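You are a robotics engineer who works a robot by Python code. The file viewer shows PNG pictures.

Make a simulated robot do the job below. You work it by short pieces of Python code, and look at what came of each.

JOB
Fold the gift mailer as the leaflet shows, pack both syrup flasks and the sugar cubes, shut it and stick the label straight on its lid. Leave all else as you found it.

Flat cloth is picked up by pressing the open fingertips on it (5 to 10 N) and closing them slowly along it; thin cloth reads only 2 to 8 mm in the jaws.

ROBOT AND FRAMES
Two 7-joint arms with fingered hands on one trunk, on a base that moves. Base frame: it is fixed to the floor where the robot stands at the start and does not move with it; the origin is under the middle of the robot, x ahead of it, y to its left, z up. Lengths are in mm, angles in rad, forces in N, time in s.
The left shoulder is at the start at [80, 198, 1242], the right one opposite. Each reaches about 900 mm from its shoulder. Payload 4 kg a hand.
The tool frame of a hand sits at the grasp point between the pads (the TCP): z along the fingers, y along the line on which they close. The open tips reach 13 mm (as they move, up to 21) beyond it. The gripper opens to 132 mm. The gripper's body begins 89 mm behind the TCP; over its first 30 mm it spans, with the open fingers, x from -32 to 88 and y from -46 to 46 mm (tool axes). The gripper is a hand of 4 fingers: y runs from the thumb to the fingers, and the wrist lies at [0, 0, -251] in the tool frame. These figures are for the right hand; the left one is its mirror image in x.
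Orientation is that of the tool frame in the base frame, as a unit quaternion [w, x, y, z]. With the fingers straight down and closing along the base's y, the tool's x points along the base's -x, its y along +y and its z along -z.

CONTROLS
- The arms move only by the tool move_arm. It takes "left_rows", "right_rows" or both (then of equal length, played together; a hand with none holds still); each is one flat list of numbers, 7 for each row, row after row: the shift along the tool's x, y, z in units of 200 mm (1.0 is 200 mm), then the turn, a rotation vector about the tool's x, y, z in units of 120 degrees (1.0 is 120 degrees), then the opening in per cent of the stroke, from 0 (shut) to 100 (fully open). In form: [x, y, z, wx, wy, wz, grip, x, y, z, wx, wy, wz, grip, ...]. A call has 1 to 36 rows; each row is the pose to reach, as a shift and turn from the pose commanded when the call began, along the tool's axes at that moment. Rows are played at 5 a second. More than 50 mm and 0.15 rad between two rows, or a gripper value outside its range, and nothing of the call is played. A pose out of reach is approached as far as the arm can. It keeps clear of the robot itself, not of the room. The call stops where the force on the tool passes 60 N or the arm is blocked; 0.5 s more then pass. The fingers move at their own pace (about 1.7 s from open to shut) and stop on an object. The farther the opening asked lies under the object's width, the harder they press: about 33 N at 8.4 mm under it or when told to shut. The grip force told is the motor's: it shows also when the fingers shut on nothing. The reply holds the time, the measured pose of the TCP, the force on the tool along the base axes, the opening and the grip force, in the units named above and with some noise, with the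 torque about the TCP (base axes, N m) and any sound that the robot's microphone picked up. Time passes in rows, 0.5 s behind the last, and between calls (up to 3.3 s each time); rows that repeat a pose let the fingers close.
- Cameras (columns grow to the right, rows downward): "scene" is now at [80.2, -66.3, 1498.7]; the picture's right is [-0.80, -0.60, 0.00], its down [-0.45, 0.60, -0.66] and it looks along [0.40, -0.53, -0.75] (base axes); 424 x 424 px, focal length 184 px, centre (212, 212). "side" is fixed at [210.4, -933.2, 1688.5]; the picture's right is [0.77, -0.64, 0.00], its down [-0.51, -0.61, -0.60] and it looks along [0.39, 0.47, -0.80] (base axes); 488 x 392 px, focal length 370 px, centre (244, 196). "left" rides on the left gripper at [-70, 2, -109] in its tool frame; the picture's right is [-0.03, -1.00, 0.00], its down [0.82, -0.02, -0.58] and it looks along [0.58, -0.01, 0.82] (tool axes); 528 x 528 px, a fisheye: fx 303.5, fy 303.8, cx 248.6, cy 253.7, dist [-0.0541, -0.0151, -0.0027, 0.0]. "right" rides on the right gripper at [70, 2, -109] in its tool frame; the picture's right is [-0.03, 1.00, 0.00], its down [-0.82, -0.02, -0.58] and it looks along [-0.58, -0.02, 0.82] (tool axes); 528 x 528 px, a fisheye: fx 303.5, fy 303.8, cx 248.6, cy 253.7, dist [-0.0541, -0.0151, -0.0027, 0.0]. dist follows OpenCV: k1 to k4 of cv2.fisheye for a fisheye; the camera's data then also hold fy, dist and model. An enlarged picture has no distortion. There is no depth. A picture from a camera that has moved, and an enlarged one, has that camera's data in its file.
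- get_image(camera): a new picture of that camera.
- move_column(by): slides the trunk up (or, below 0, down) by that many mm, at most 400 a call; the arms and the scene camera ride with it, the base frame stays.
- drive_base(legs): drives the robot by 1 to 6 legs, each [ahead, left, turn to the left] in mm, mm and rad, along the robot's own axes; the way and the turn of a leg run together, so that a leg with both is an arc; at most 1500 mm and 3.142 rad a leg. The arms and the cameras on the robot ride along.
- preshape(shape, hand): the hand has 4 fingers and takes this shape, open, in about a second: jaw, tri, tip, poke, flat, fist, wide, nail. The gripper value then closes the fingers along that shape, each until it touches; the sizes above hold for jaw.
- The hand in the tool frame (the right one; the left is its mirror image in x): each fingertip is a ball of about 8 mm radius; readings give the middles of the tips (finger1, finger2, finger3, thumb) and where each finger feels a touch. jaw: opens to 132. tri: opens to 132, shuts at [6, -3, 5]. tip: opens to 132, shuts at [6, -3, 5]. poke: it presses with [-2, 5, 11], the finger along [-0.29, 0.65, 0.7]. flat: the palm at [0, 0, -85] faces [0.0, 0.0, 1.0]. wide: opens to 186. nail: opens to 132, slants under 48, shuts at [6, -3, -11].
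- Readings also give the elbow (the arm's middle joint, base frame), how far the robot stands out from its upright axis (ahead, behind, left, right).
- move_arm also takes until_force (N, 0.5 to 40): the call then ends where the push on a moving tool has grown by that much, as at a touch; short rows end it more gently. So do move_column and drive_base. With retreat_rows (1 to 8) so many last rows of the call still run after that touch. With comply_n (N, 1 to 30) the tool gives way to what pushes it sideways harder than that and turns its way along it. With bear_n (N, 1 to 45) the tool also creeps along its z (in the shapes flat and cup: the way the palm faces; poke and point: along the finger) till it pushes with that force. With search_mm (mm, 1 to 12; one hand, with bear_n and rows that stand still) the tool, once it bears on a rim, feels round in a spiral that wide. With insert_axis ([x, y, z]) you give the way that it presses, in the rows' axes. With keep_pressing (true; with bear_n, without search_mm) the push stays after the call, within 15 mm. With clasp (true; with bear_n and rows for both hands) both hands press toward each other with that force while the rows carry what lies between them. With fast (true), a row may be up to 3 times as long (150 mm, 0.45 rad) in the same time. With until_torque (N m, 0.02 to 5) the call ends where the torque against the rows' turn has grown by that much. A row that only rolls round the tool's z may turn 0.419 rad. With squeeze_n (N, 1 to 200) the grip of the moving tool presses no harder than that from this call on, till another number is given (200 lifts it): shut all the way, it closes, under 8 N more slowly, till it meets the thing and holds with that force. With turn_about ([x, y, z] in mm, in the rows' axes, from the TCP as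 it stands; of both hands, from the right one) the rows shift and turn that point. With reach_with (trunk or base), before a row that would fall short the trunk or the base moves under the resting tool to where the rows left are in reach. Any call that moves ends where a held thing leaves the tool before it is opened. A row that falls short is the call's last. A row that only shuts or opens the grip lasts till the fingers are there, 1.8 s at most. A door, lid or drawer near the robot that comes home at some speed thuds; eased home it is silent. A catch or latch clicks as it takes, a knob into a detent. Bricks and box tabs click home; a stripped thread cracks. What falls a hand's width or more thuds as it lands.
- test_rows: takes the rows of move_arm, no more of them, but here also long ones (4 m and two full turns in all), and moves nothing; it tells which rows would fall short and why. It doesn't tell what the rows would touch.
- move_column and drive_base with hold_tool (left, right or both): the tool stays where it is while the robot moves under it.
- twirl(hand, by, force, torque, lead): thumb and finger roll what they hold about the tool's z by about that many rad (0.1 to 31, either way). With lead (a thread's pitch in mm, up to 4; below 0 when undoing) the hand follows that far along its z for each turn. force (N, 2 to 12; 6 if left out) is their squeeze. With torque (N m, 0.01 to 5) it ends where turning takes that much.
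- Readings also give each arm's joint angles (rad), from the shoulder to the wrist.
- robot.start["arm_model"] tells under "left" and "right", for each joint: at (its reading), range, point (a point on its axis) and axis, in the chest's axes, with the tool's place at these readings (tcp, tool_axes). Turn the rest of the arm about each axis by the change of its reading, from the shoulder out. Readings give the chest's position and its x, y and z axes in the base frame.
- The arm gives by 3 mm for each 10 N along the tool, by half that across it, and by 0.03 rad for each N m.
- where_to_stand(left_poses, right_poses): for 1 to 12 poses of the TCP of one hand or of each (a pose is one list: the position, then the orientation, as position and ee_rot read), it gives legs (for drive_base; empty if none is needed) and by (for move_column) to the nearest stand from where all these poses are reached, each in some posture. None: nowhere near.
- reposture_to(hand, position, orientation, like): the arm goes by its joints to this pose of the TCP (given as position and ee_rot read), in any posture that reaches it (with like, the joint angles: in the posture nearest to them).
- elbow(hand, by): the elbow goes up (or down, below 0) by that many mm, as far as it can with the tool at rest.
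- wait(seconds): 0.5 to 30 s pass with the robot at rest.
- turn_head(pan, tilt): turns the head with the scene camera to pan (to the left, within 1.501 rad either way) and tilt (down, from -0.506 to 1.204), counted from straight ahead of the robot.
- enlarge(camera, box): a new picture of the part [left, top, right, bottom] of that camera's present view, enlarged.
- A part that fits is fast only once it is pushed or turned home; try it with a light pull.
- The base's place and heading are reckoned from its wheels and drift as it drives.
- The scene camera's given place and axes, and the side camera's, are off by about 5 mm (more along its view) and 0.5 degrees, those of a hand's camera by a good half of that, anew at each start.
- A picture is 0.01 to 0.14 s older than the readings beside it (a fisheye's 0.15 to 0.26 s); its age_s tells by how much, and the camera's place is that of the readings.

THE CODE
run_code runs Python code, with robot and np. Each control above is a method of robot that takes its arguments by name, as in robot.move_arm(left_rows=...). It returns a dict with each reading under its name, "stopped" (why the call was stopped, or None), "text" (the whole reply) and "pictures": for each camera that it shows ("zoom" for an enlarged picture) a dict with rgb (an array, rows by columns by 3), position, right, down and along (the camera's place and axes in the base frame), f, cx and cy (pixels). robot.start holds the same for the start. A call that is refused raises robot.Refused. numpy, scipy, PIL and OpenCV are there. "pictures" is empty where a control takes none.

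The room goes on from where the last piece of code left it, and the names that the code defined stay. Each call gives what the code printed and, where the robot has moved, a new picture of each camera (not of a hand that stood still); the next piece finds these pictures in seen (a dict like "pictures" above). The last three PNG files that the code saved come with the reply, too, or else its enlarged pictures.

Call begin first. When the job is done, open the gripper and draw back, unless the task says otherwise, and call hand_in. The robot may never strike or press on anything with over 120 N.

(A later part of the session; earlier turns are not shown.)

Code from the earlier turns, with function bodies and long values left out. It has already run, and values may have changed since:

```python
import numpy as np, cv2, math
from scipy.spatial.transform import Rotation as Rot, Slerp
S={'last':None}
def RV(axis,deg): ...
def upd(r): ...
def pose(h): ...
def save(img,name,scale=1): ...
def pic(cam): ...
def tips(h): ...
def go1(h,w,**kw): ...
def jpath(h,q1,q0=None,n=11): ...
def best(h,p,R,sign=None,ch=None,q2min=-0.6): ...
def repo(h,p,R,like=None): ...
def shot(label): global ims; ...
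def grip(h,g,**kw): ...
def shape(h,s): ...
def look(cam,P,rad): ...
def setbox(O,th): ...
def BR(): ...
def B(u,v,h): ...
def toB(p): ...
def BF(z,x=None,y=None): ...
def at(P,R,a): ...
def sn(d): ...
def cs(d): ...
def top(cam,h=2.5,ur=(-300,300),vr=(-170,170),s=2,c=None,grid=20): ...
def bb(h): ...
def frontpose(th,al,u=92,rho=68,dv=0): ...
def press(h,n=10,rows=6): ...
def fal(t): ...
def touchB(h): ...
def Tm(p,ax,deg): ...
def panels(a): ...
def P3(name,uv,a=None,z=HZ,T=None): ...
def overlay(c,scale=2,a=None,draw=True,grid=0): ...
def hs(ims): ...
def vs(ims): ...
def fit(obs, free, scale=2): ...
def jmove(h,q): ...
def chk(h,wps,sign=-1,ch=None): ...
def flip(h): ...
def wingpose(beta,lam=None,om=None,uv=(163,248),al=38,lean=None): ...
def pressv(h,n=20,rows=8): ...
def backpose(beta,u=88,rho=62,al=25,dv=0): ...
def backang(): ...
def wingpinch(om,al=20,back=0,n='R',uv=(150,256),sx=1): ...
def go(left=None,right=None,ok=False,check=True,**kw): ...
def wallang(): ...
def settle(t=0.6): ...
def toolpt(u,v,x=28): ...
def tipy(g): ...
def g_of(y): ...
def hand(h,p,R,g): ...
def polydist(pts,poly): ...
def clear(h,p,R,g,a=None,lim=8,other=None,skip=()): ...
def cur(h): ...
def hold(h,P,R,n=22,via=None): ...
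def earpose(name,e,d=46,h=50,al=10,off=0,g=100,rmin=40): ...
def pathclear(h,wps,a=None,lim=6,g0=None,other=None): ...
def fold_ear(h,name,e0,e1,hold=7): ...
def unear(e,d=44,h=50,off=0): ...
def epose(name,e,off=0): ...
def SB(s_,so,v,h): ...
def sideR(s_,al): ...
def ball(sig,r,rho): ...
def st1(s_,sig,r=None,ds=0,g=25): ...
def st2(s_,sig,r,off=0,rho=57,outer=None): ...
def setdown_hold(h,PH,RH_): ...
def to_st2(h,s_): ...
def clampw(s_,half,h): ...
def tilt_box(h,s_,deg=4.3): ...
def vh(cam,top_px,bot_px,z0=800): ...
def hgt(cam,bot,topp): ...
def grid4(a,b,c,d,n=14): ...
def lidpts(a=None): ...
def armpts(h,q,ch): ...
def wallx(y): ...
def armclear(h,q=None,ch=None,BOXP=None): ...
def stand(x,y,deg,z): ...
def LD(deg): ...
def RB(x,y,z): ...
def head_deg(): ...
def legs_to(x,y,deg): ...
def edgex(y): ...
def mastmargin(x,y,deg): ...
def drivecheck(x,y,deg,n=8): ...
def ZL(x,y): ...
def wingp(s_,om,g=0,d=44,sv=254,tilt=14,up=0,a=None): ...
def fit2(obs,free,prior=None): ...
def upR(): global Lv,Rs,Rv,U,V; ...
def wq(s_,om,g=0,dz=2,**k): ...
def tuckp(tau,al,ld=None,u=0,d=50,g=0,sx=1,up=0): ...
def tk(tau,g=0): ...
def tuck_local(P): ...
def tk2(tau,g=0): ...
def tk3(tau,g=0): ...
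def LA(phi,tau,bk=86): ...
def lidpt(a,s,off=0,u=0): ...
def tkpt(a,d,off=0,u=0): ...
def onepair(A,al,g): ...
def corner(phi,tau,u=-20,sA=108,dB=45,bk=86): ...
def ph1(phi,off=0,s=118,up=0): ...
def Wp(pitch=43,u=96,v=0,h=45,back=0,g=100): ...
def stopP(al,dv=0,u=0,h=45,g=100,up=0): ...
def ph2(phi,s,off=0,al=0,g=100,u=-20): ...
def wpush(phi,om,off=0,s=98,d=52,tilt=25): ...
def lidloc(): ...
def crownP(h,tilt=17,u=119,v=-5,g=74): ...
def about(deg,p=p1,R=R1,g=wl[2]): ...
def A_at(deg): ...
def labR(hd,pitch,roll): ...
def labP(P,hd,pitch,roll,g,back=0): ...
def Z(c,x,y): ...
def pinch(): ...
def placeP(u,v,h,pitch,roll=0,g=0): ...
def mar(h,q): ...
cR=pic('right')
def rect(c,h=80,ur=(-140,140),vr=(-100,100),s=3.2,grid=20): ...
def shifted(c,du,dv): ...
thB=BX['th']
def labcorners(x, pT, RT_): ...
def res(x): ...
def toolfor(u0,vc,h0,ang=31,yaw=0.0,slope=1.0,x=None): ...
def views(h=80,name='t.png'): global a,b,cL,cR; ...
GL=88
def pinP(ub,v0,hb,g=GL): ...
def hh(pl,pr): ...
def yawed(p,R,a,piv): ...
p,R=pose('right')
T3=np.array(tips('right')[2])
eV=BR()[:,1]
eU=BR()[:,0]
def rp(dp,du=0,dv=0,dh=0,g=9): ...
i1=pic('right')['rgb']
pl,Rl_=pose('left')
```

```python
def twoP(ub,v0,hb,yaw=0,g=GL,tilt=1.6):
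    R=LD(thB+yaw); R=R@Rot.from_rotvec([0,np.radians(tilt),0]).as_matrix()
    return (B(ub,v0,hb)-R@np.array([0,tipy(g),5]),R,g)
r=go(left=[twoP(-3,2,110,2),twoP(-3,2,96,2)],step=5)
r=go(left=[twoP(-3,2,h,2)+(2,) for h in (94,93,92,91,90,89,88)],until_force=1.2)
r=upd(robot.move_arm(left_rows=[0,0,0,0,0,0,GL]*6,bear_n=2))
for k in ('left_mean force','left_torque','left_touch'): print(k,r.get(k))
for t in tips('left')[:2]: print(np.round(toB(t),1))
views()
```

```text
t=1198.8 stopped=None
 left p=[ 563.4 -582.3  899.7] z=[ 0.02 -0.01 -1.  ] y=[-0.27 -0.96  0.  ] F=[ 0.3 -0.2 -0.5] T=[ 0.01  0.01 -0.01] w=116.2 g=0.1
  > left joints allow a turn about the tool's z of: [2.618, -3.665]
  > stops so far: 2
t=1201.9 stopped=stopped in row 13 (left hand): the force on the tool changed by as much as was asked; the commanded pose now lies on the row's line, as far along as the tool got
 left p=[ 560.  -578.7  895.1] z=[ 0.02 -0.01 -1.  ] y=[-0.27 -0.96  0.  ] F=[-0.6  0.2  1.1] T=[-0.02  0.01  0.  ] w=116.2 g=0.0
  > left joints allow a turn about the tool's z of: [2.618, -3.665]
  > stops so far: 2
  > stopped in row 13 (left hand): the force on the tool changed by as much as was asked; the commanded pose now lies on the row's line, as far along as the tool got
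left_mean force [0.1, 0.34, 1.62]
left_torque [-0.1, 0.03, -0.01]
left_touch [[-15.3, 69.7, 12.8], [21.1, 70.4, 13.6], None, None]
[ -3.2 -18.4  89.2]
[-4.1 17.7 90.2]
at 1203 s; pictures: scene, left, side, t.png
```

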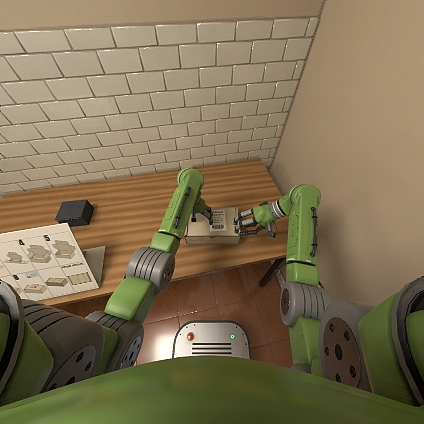

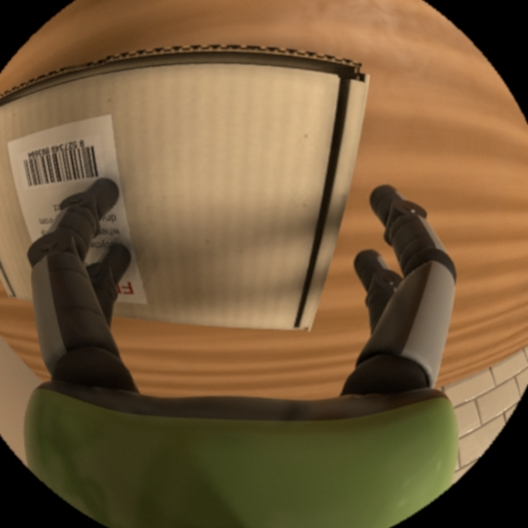

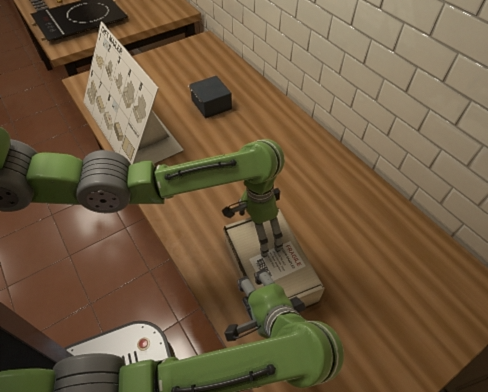

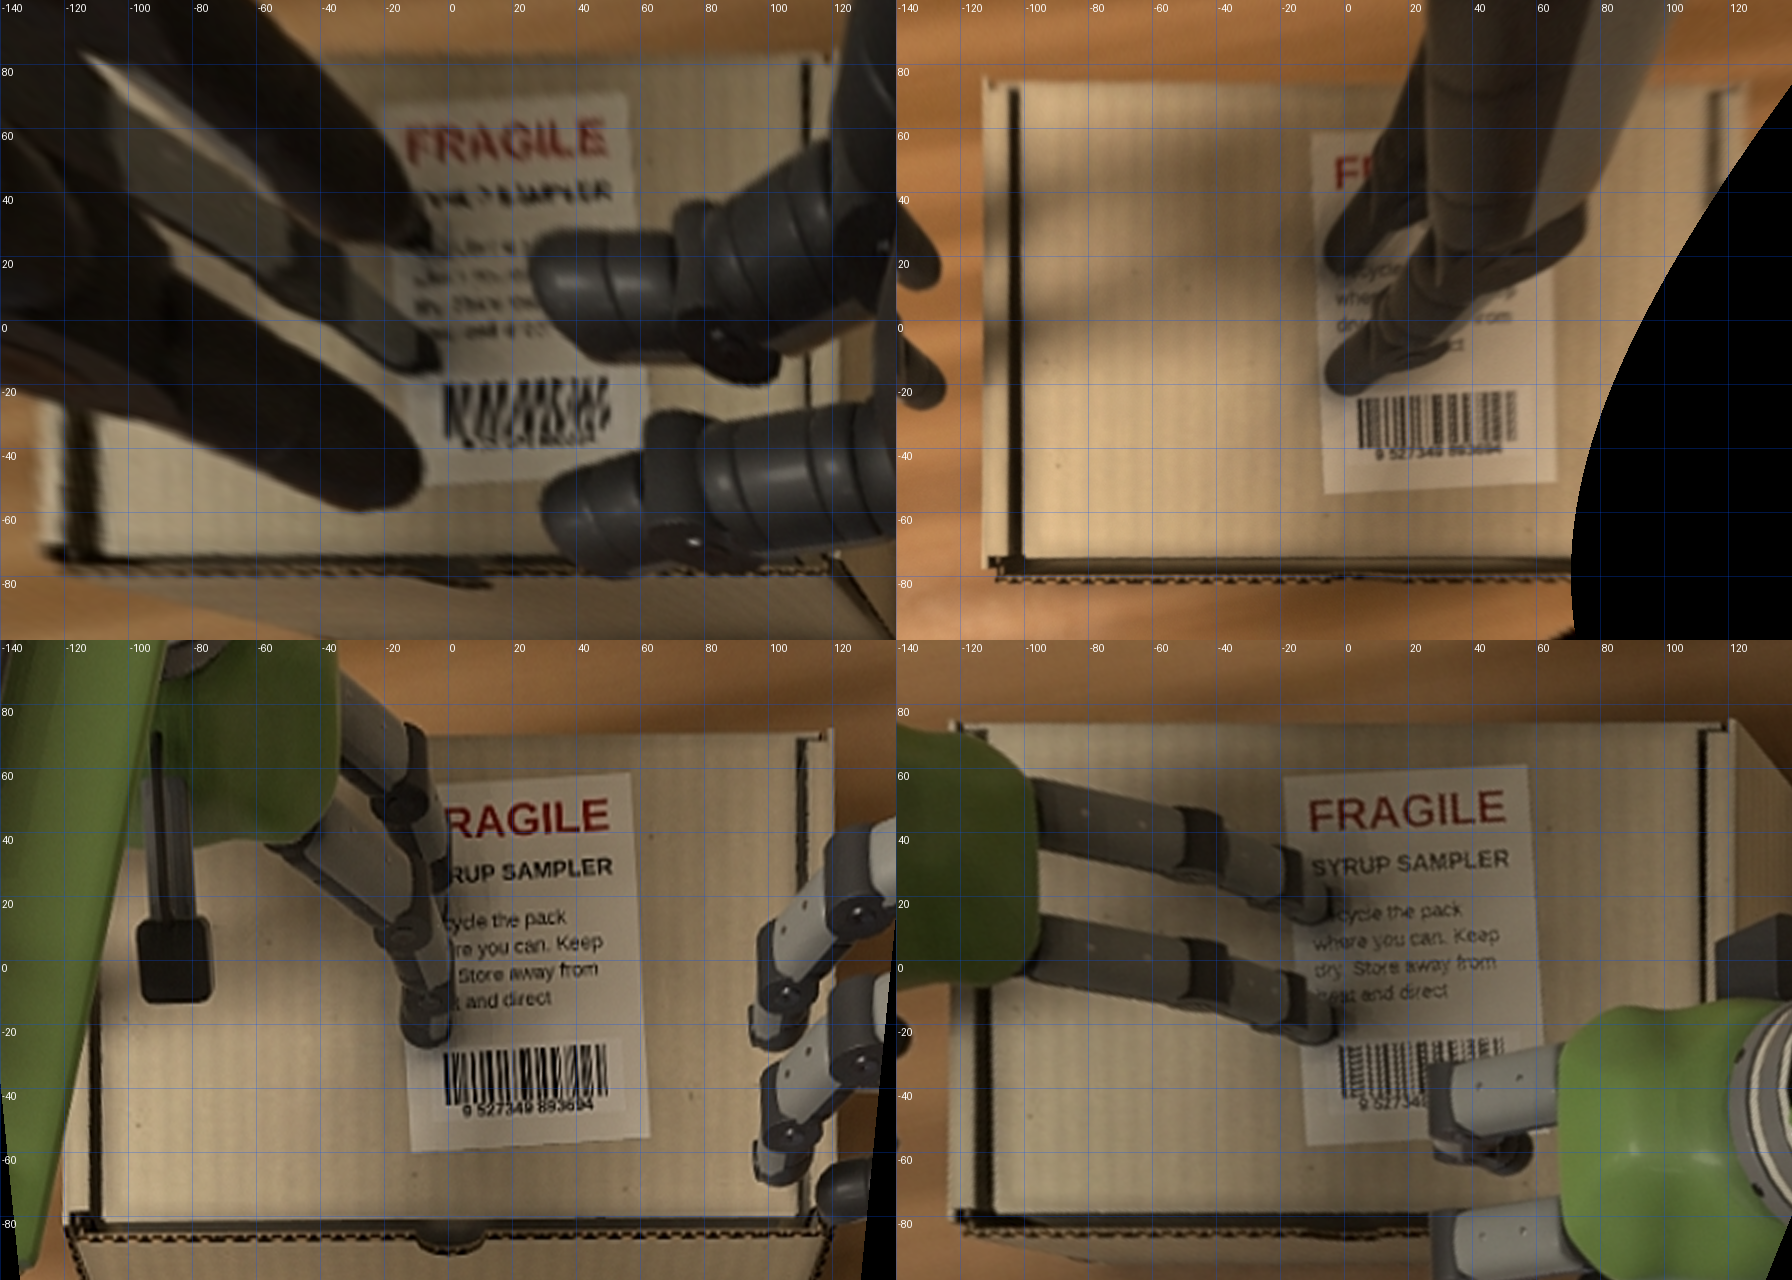

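```python
def drag(du,dv,dcw,about,bear=2,n=10):
    rows=[]
    for k in list(np.linspace(0,1,n+1)[1:])+[1,1]: rows+=[k*dv/200,k*du/200,0,0,0,k*dcw/120,GL]
    r=upd(robot.move_arm(left_rows=[float(x) for x in rows],bear_n=bear,turn_about=about))
    for k in ('stopped','left_mean force','left_torque','left_touch'): print(k,r.get(k))
    for t in tips('left')[:2]: print(np.round(toB(t),1))
drag(-3,-5,3,[6,96,13])
views()
```

```text
stopped None
left_mean force [0.3, -0.49, 2.14]
left_torque [-0.15, -0.02, 0.04]
left_touch [None, [20.0, 70.2, 13.2], None, None]
[ -7.4 -21.2  89.4]
[-6.4 14.9 90.4]
at 1206 s; pictures: scene, left, side, t.png
```

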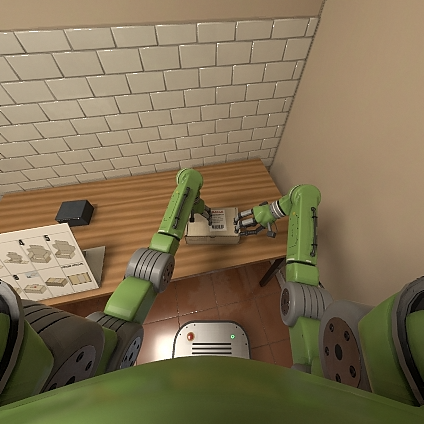

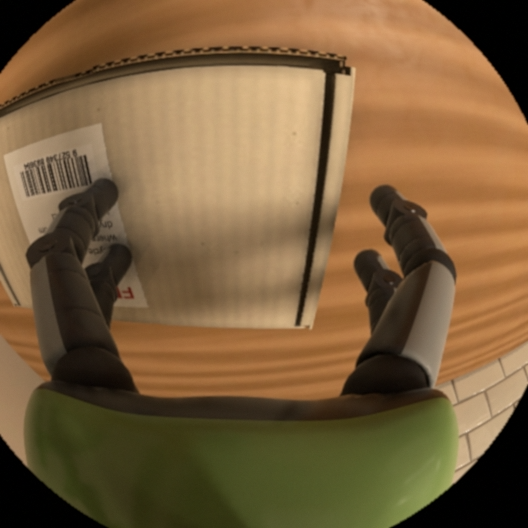

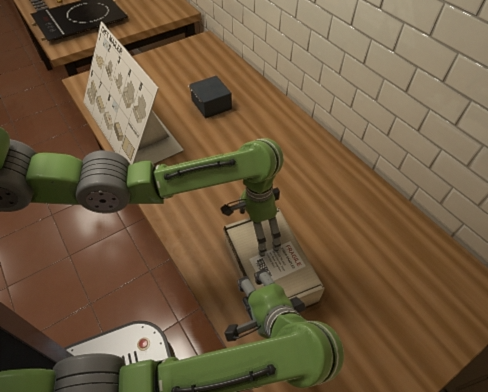

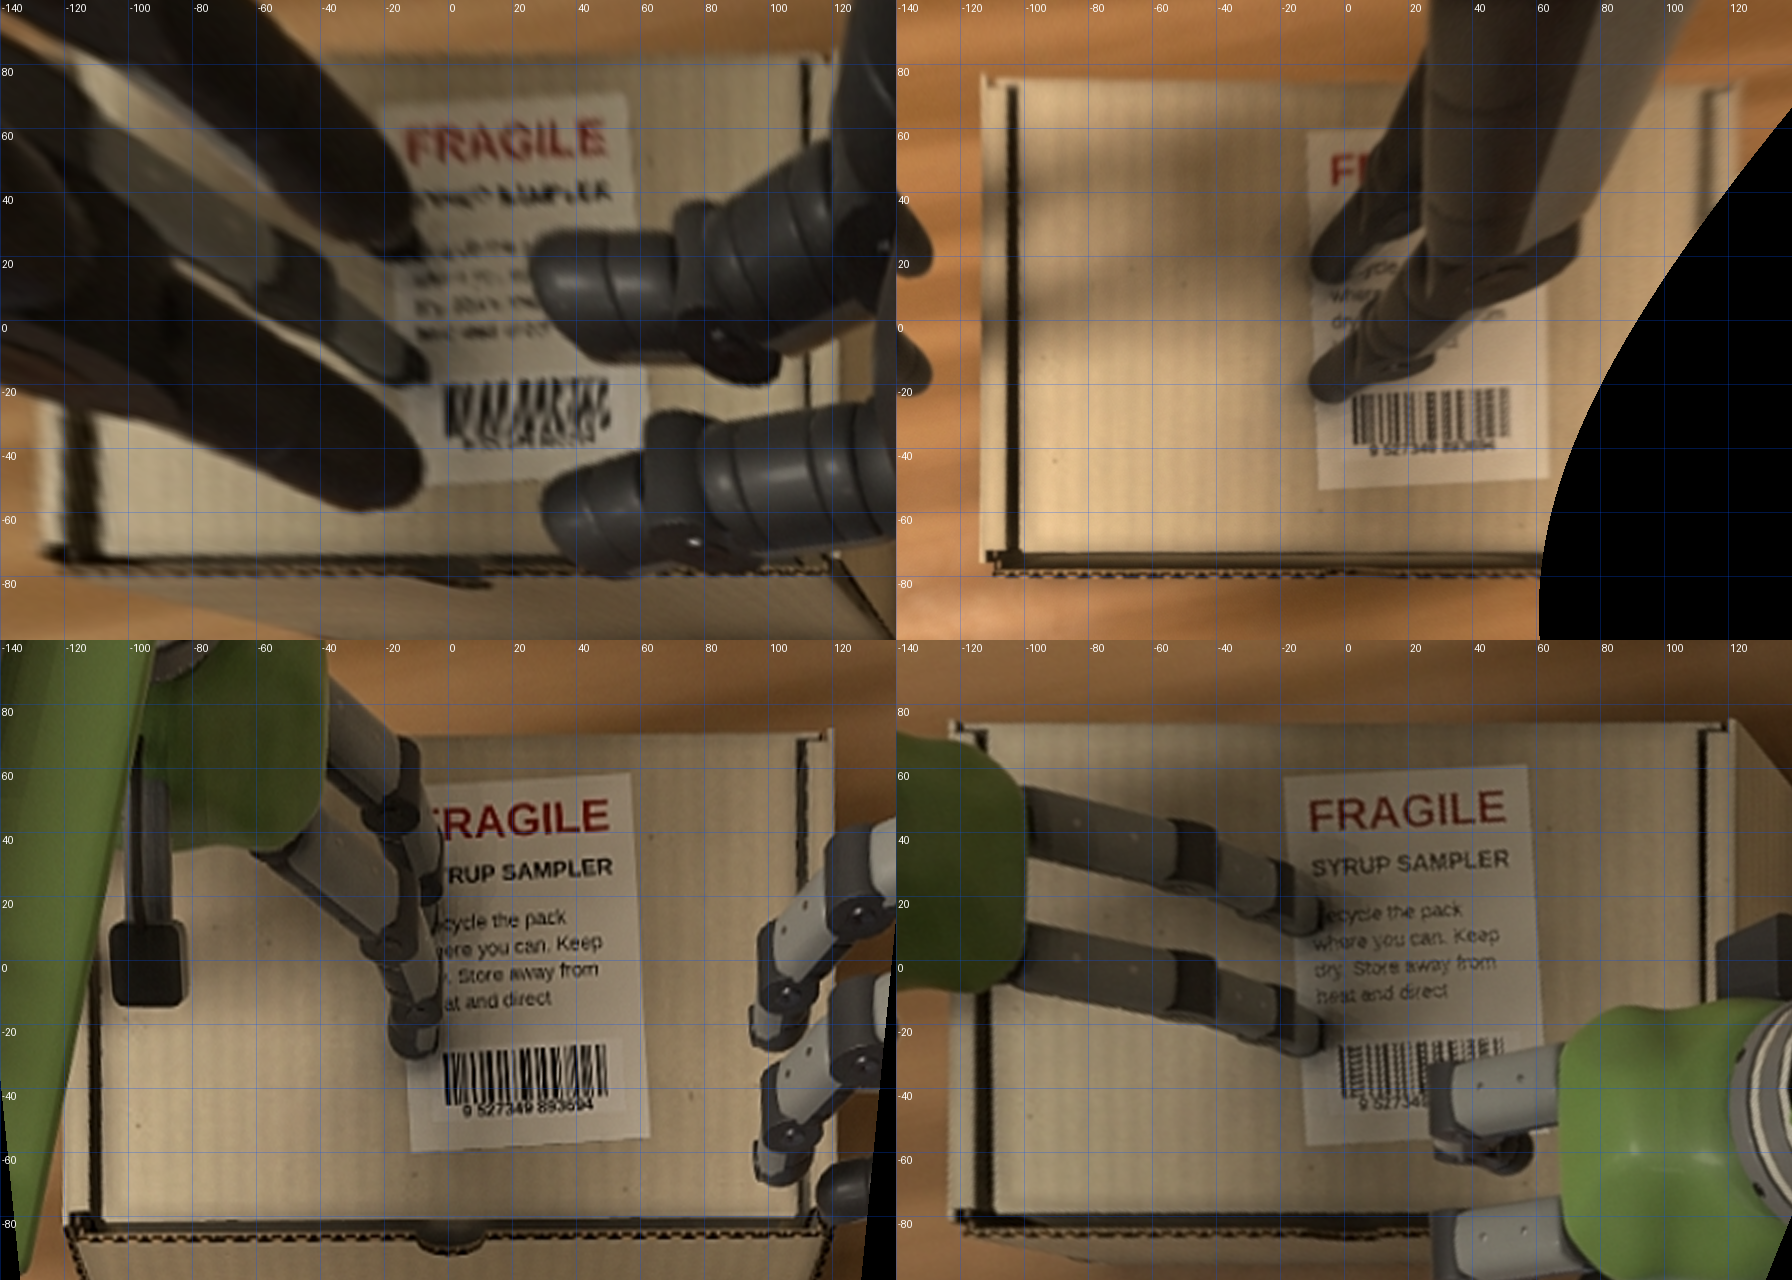

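```python
def twoR(ub,v0,hb,yaw=0,g=GL,tilt=1.6):
    e=np.array([cs(thB+yaw),sn(thB+yaw),0]); l=np.array([-sn(thB+yaw),cs(thB+yaw),0])
    R=np.column_stack([-e,l,[0,0,-1.]]); R=R@Rot.from_rotvec([0,-np.radians(tilt),0]).as_matrix()
    return (B(ub,v0,hb)-R@np.array([0,tipy(g),5]),R,g)
p,R,g=twoR(74,-27,95); print(np.linalg.det(R),[np.round(toB(p+R@np.array([x,tipy(g),5])),1) for x in (18,-18)], best('right',p,R,sign=-1))
r=go(left=[twoP(-7,-3,100,-1)+(2,),twoP(-60,0,104)+(4,),twoP(-60,0,95)+(3,)])
r=go(left=[twoP(-60,0,h)+(2,) for h in (93,91.5,90,88.5,87)],until_force=1.5)
r=upd(robot.move_arm(left_rows=[0,0,0,0,0,0,GL]*5,bear_n=5,keep_pressing=True)); print(r['left_mean force'])
r=go(right=[twoR(85,-35,150),twoR(74,-27,110),twoR(74,-27,95)],step=8)
settle(0.5)
for t in tips('right')[:2]: print(np.round(toB(t),1))
views()
```

```text
1.0000000000000004 [array([ 74. , -45. ,  94.5]), array([74. , -9. , 95.5])] [-0.12  0.08  0.69  1.18  0.97 -2.49 -0.47]
t=1208.5 stopped=None
 left p=[ 578.4 -524.7  900.1] z=[ 0.03 -0.01 -1.  ] y=[-0.3  -0.95 -0.  ] F=[-0.7  0.6 -0.4] T=[-0.01  0.    0.04] w=115.7 g=0.1
  > left joints allow a turn about the tool's z of: [2.443, -3.84]
  > stops so far: 2
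t=1210.6 stopped=stopped in row 8 (left hand): the force on the tool changed by as much as was asked; the commanded pose now lies on the row's line, as far along as the tool got
 left p=[ 579.2 -525.1  894.9] z=[ 0.03 -0.01 -1.  ] y=[-0.3  -0.95 -0.  ] F=[-0.8  0.3  0.7] T=[-0.01  0.01 -0.03] w=115.7 g=0.0
  > left joints allow a turn about the tool's z of: [2.443, -3.84]
  > stops so far: 2
  > stopped in row 8 (left hand): the force on the tool changed by as much as was asked; the commanded pose now lies on the row's line, as far along as the tool got
[-0.44, 1.11, 3.96]
t=1215.8 stopped=None
 right p=[ 471.3 -770.3  898.6] z=[ 0.03 -0.01 -1.  ] y=[0.3  0.95 0.  ] F=[0.2 0.9 0.2] T=[-0.01 -0.02  0.02] w=116.6 g=0.2
  > left_touch: [[-18.3, 71.0, 13.0], [18.9, 71.3, 12.9], -, -]
  > right joints allow a turn about the tool's z of: [3.84, -2.618]
  > stops so far: 2
[ 73.6 -46.3  92. ]
[73.9 -9.4 95. ]
at 1216 s; pictures: scene, right, left, side, t.png
```

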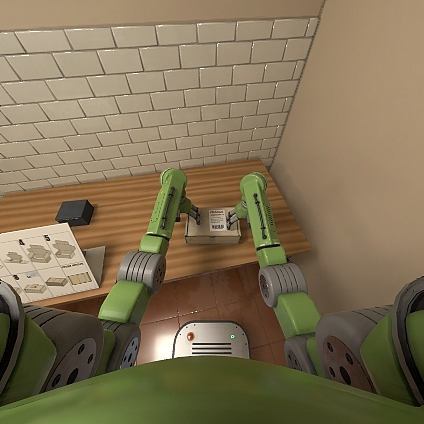

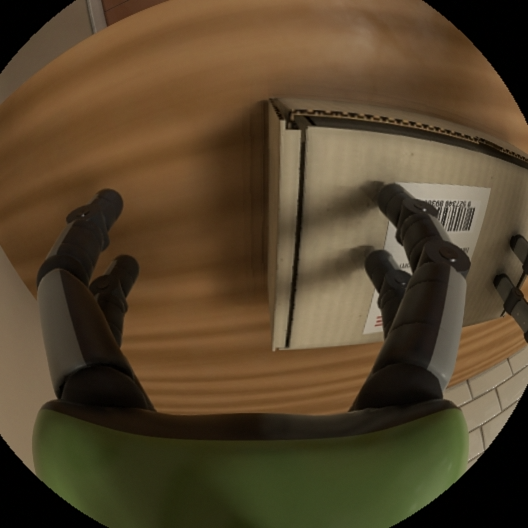

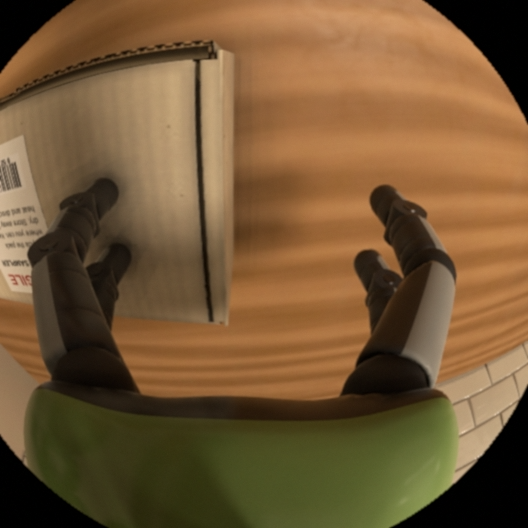

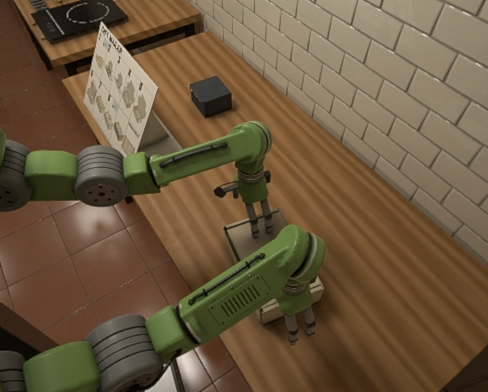

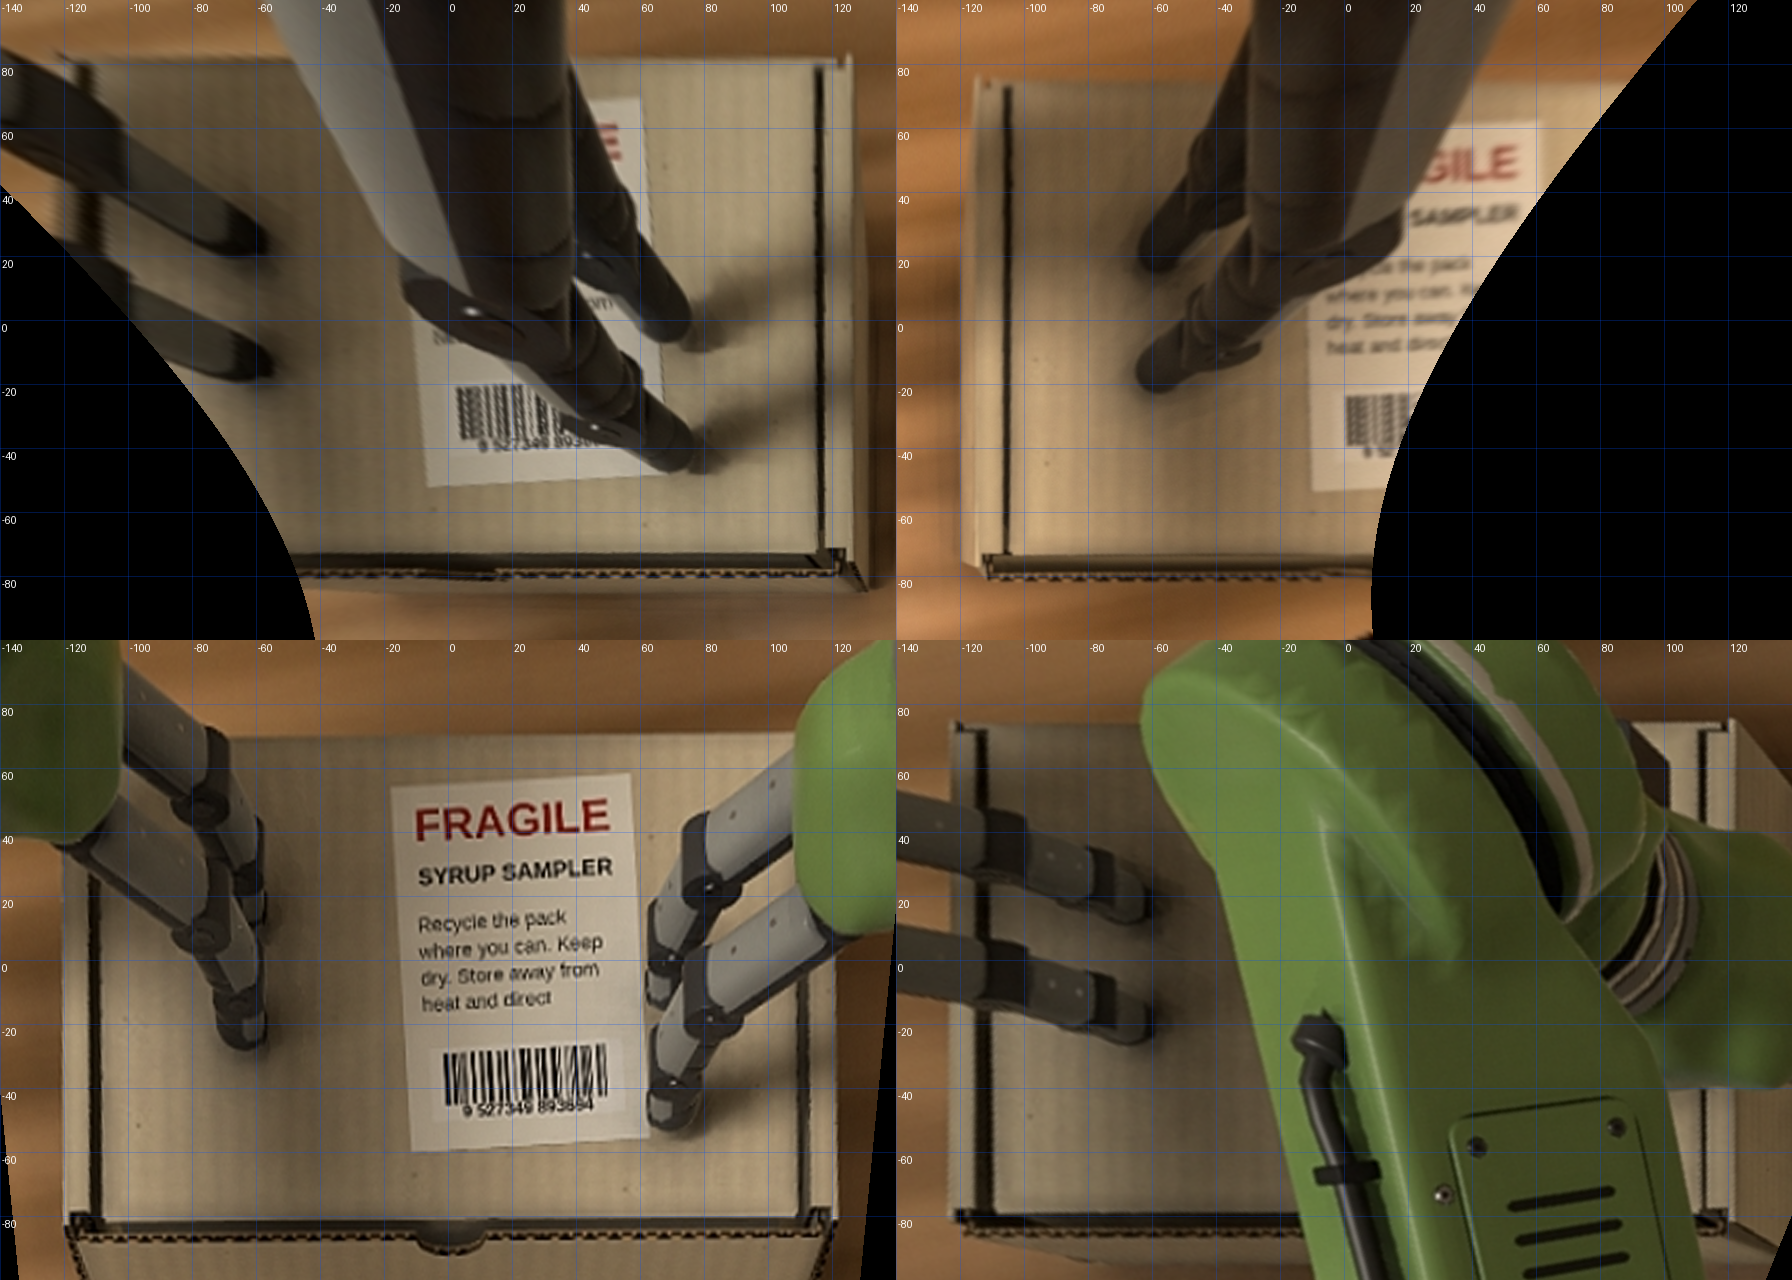

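```python
r=go(right=[twoR(78,-27,h)+(2,) for h in (94,92,90.5,89,88,87,86,85)],until_force=1.2)
r=upd(robot.move_arm(right_rows=[0,0,0,0,0,0,GL]*4,bear_n=1.5)); print(r['right_mean force'],r.get('right_touch'))
for t in tips('right')[:2]: print(np.round(toB(t),1))
def slideR(du,dv,bear=1.5,n=8):
    rows=[]
    for k in list(np.linspace(0,1,n+1)[1:]): rows+=[-k*dv/200,-k*du/200,0,0,0,0,GL]
    r=upd(robot.move_arm(right_rows=[float(x) for x in rows],bear_n=bear))
    print(r['stopped'],'F(box)',np.round(BR().T@np.array(r['right_contact_force']),1),r.get('right_touch'),[np.round(toB(t),1) for t in tips('right')[:2]])
ims=[]
for i in range(3):
    slideR(-4,0,n=5)
    a=look('scene',B(10,0,80),110); ims.append(rect(a,80,(-40,100),(-95,85),4.2,10))
save(hs(ims),'t.png')
```

```text
t=1218.9 stopped=stopped in row 10 (right hand): the force on the tool changed by as much as was asked; the commanded pose now lies on the row's line, as far along as the tool got
 right p=[ 472.  -776.9  893.2] z=[ 0.03 -0.   -1.  ] y=[0.3  0.95 0.  ] F=[ 0.1 -1.   0.2] T=[ 0.07 -0.01  0.  ] w=116.6 g=0.1
  > left_touch: [[-17.2, 70.6, 12.7], [19.2, 69.8, 13.4], -, -]
  > right_touch: [[15.6, 70.0, 13.3], [-20.7, 70.9, 12.8], -, -]
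  > right joints allow a turn about the tool's z of: [3.84, -2.618]
  > stops so far: 2
  > stopped in row 10 (right hand): the force on the tool changed by as much as was asked; the commanded pose now lies on the row's line, as far along as the tool got
[-0.14, -0.23, 1.38] [[15.6, 69.1, 13.3], [-20.9, 69.4, 12.3], None, None]
[ 78.3 -43.4  88.7]
[78.7 -6.9 89.9]
None F(box) [ 0.2 -0.7  0.9] [None, [-20.0, 69.8, 13.1], None, None] [array([ 71.4, -43.3,  89. ]), array([73.3, -7. , 90.7])]
None F(box) [ 2.  -0.8  2.3] [None, [-17.4, 69.8, 12.7], None, None] [array([ 68.5, -42.7,  87.5]), array([70.8, -7. , 87.7])]
None F(box) [4.8 0.3 2.2] [None, [-16.5, 67.8, 13.7], None, None] [array([ 66.7, -42.2,  88.4]), array([70.7, -8.1, 88.6])]
at 1224 s; pictures: scene, right, side, t.png
```

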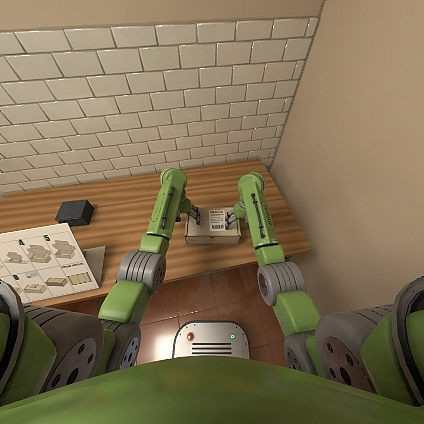

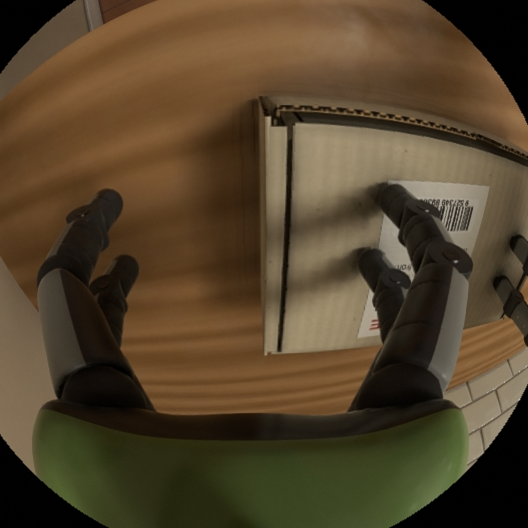

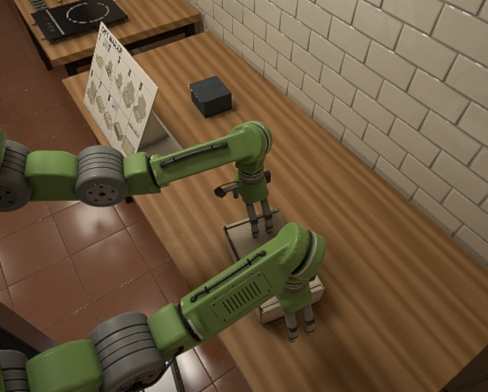

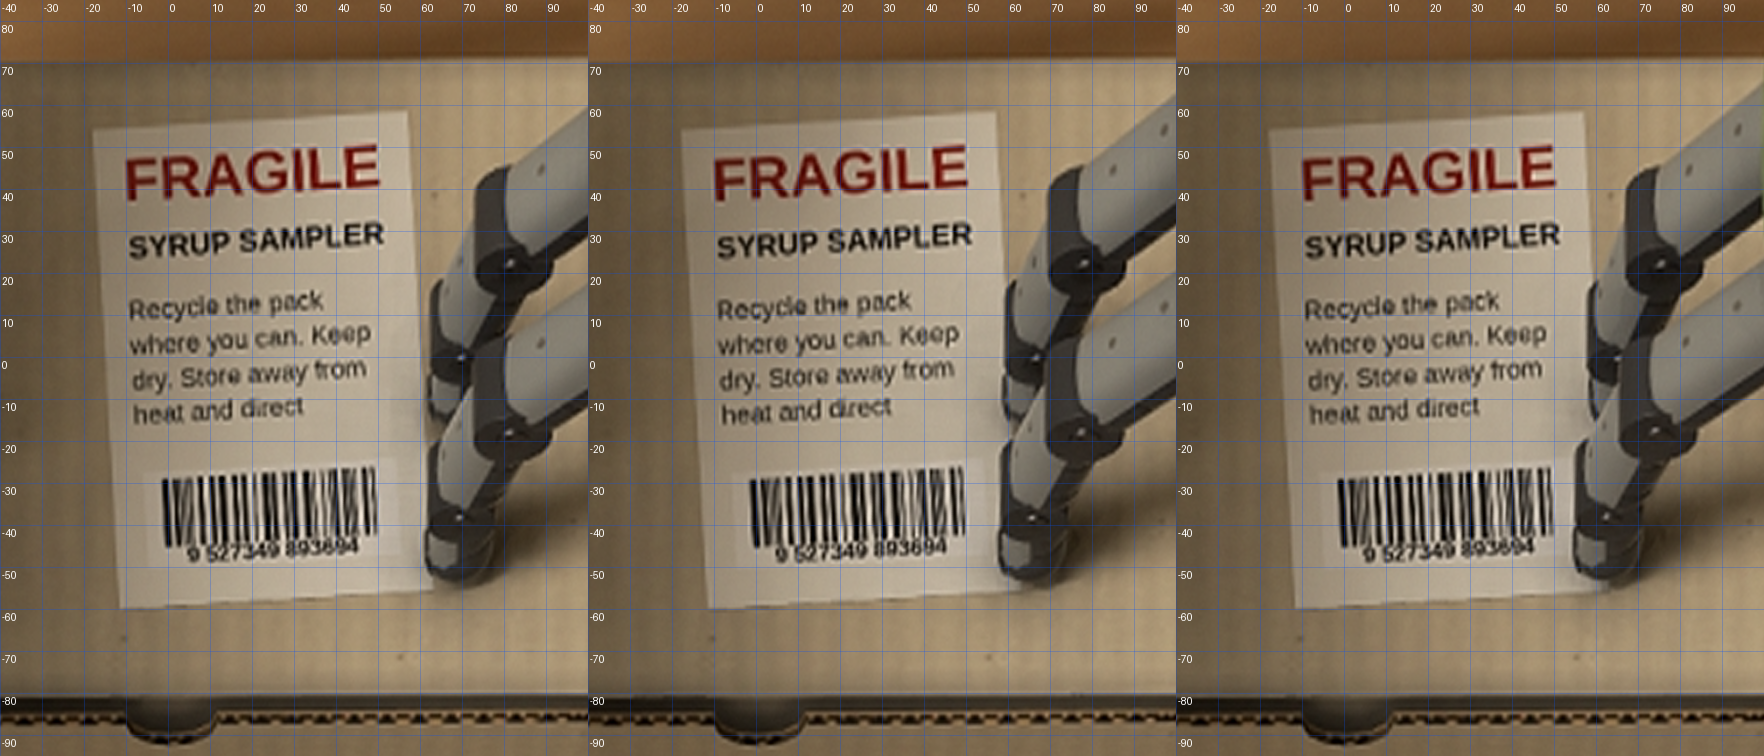

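```python
p,R=pose('right')
r=go(right=[(p+eU*3+[0,0,1],R,GL,2),(p+eU*5+[0,0,8],R,GL,2),twoR(74,-27,97,tilt=5)+(3,)])
r=go(right=[twoR(74,-27,h,tilt=5)+(2,) for h in (94,92.5,91.5,90.5,89.5,88.5,87.5,86.5)],until_force=1.2)
r=upd(robot.move_arm(right_rows=[0,0,0,0,0,0,GL]*4,bear_n=1.5)); print(r['right_mean force'],r.get('right_touch'))
for t in tips('right')[:2]: print(np.round(toB(t),1))
ims=[]
for i in range(3):
    slideR(-4,0,n=5)
    a=look('scene',B(10,0,80),110); ims.append(rect(a,80,(-40,100),(-95,85),4.2,10))
save(hs(ims),'t.png')
z=look('right',B(60,-45,80),30); save(z['rgb'],'z.png',1.5)
```

```text
t=1226.2 stopped=None
 right p=[ 472.  -769.   900.6] z=[ 0.08 -0.03 -1.  ] y=[ 0.3   0.95 -0.01] F=[-0.1  0.7  0.1] T=[-0.01  0.02  0.  ] w=116.8 g=0.1
  > left_touch: [[-19.1, 69.5, 12.9], [17.9, 71.1, 12.9], -, -]
  > right joints allow a turn about the tool's z of: [3.84, -2.618]
  > stops so far: 2
t=1229.0 stopped=stopped in row 12 (right hand): the force on the tool changed by as much as was asked; the commanded pose now lies on the row's line, as far along as the tool got
 right p=[ 471.9 -771.3  895.7] z=[ 0.08 -0.03 -1.  ] y=[ 0.3   0.95 -0.01] F=[ 0.  -0.7  1. ] T=[ 0.09 -0.03 -0.01] w=117.3 g=0.1
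  > left_touch: [[-18.5, 71.5, 13.3], -, -, -]
  > right_touch: [[22.9, 71.1, 13.0], -, -, -]
  > right joints allow a turn about the tool's z of: [3.84, -2.443]
  > stops so far: 2
  > stopped in row 12 (right hand): the force on the tool changed by as much as was asked; the commanded pose now lies on the row's line, as far along as the tool got
[-0.03, 0.12, 0.96] [[23.4, 71.1, 13.3], None, None, None]
[ 74.4 -44.6  89.1]
[74.5 -9.3 91.8]
None F(box) [3.1 0.7 2.9] [[22.9, 68.7, 12.7], None, None, None] [array([ 73.7, -44.5,  87.5]), array([72.3, -9.3, 91.6])]
None F(box) [-0.8  0.1 -0.3] None [array([ 66.5, -45.9,  90.4]), array([68. , -9.5, 93.6])]
None F(box) [0.5 0.4 2.4] [[22.9, 71.1, 13.0], None, None, None] [array([ 62.3, -45. ,  86.7]), array([63.1, -9.1, 92. ])]
at 1235 s; pictures: scene, right, side, t.png, z.png
```

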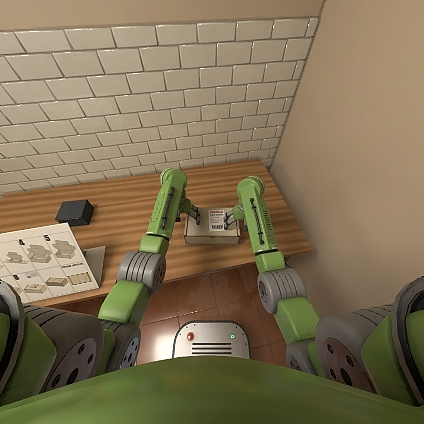

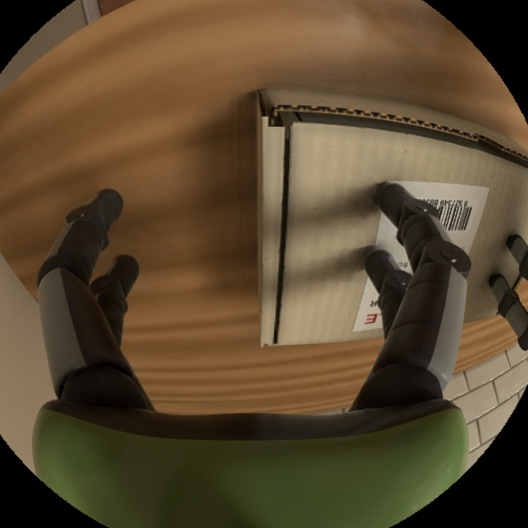

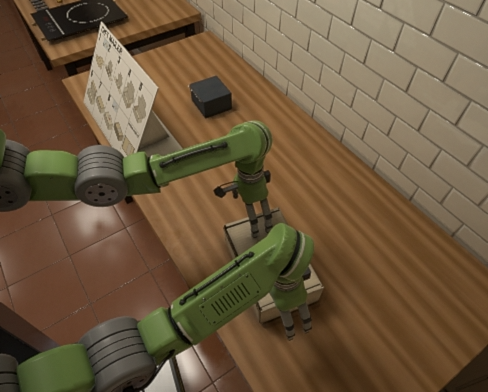

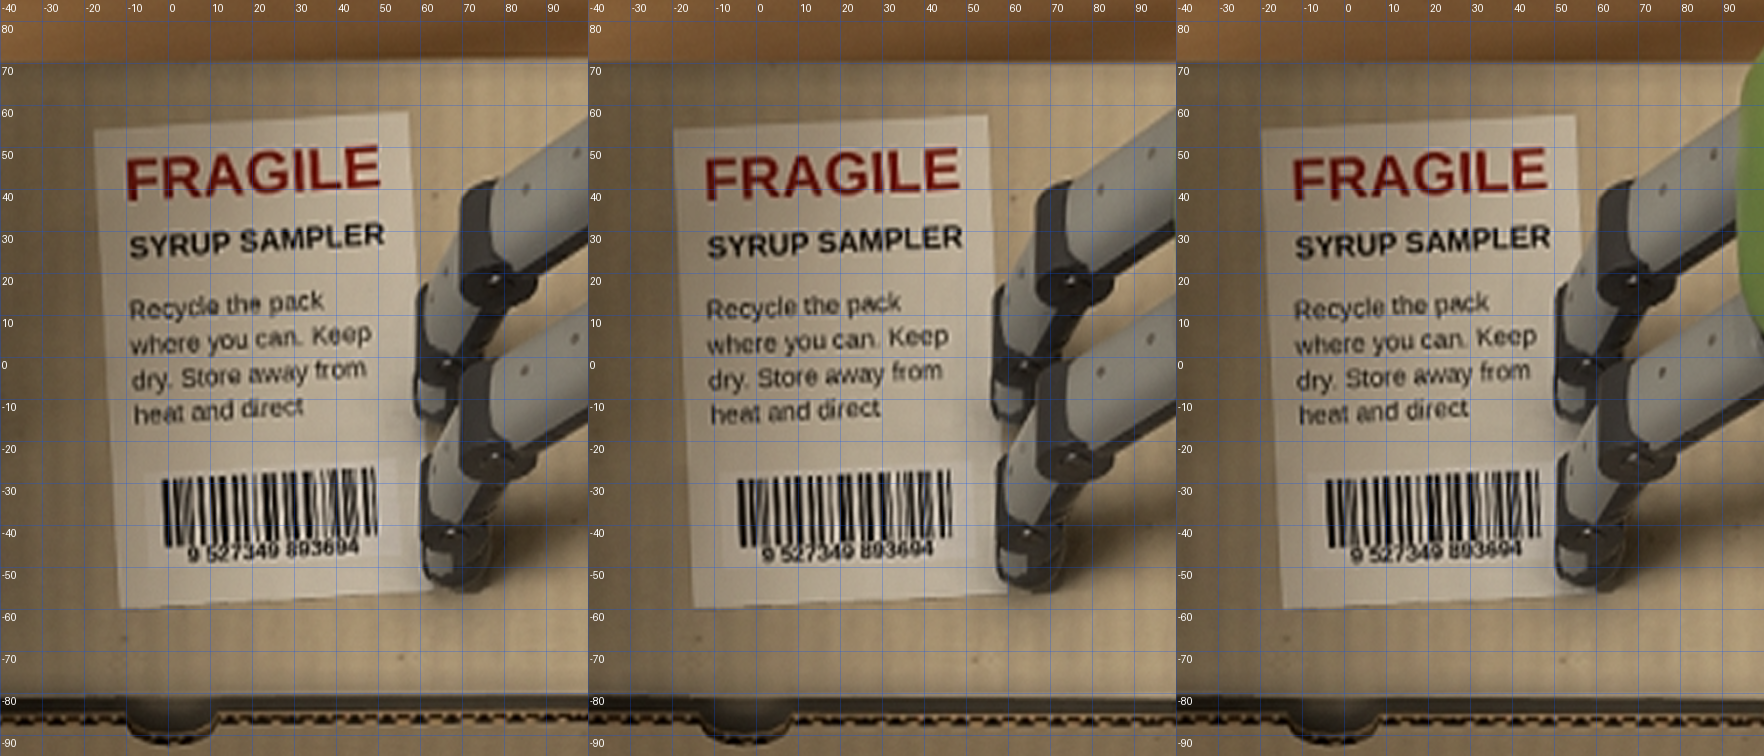

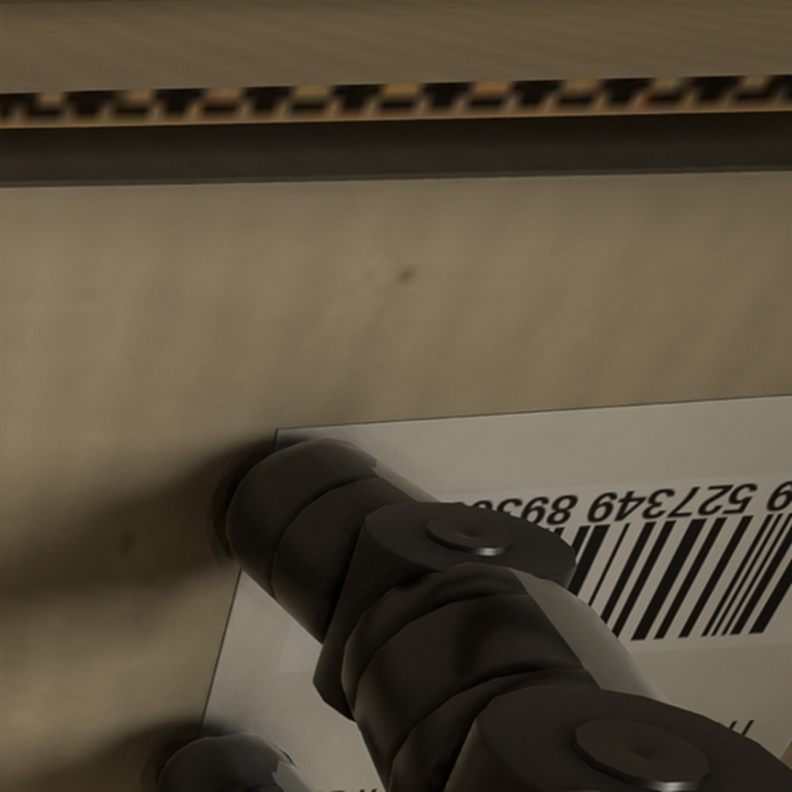

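```python
ims=[]
for i in range(3):
    slideR(-3,0,bear=3,n=5)
    a=look('scene',B(10,0,80),110); ims.append(rect(a,80,(-40,100),(-95,85),4.2,10))
print(S['last'].get('left_still pressing with'), S['last']['left_contact_force'])
save(hs(ims),'t.png')
```

```text
None F(box) [1.9 1.3 4. ] [[23.4, 71.9, 12.5], None, None, None] [array([ 59.3, -45. ,  89. ]), array([59.1, -8.5, 92. ])]
None F(box) [ 0.4 -0.3  2. ] [[22.7, 70.6, 12.1], None, None, None] [array([ 56.2, -46.2,  89. ]), array([56. , -9.6, 92. ])]
None F(box) [1.1 0.6 1.8] [[24.0, 71.0, 12.4], None, None, None] [array([ 54.3, -44.1,  87.8]), array([54.4, -8.5, 91.8])]
5 [-2.0, 2.2, 4.9]
at 1239 s; pictures: scene, right, side, t.png
```

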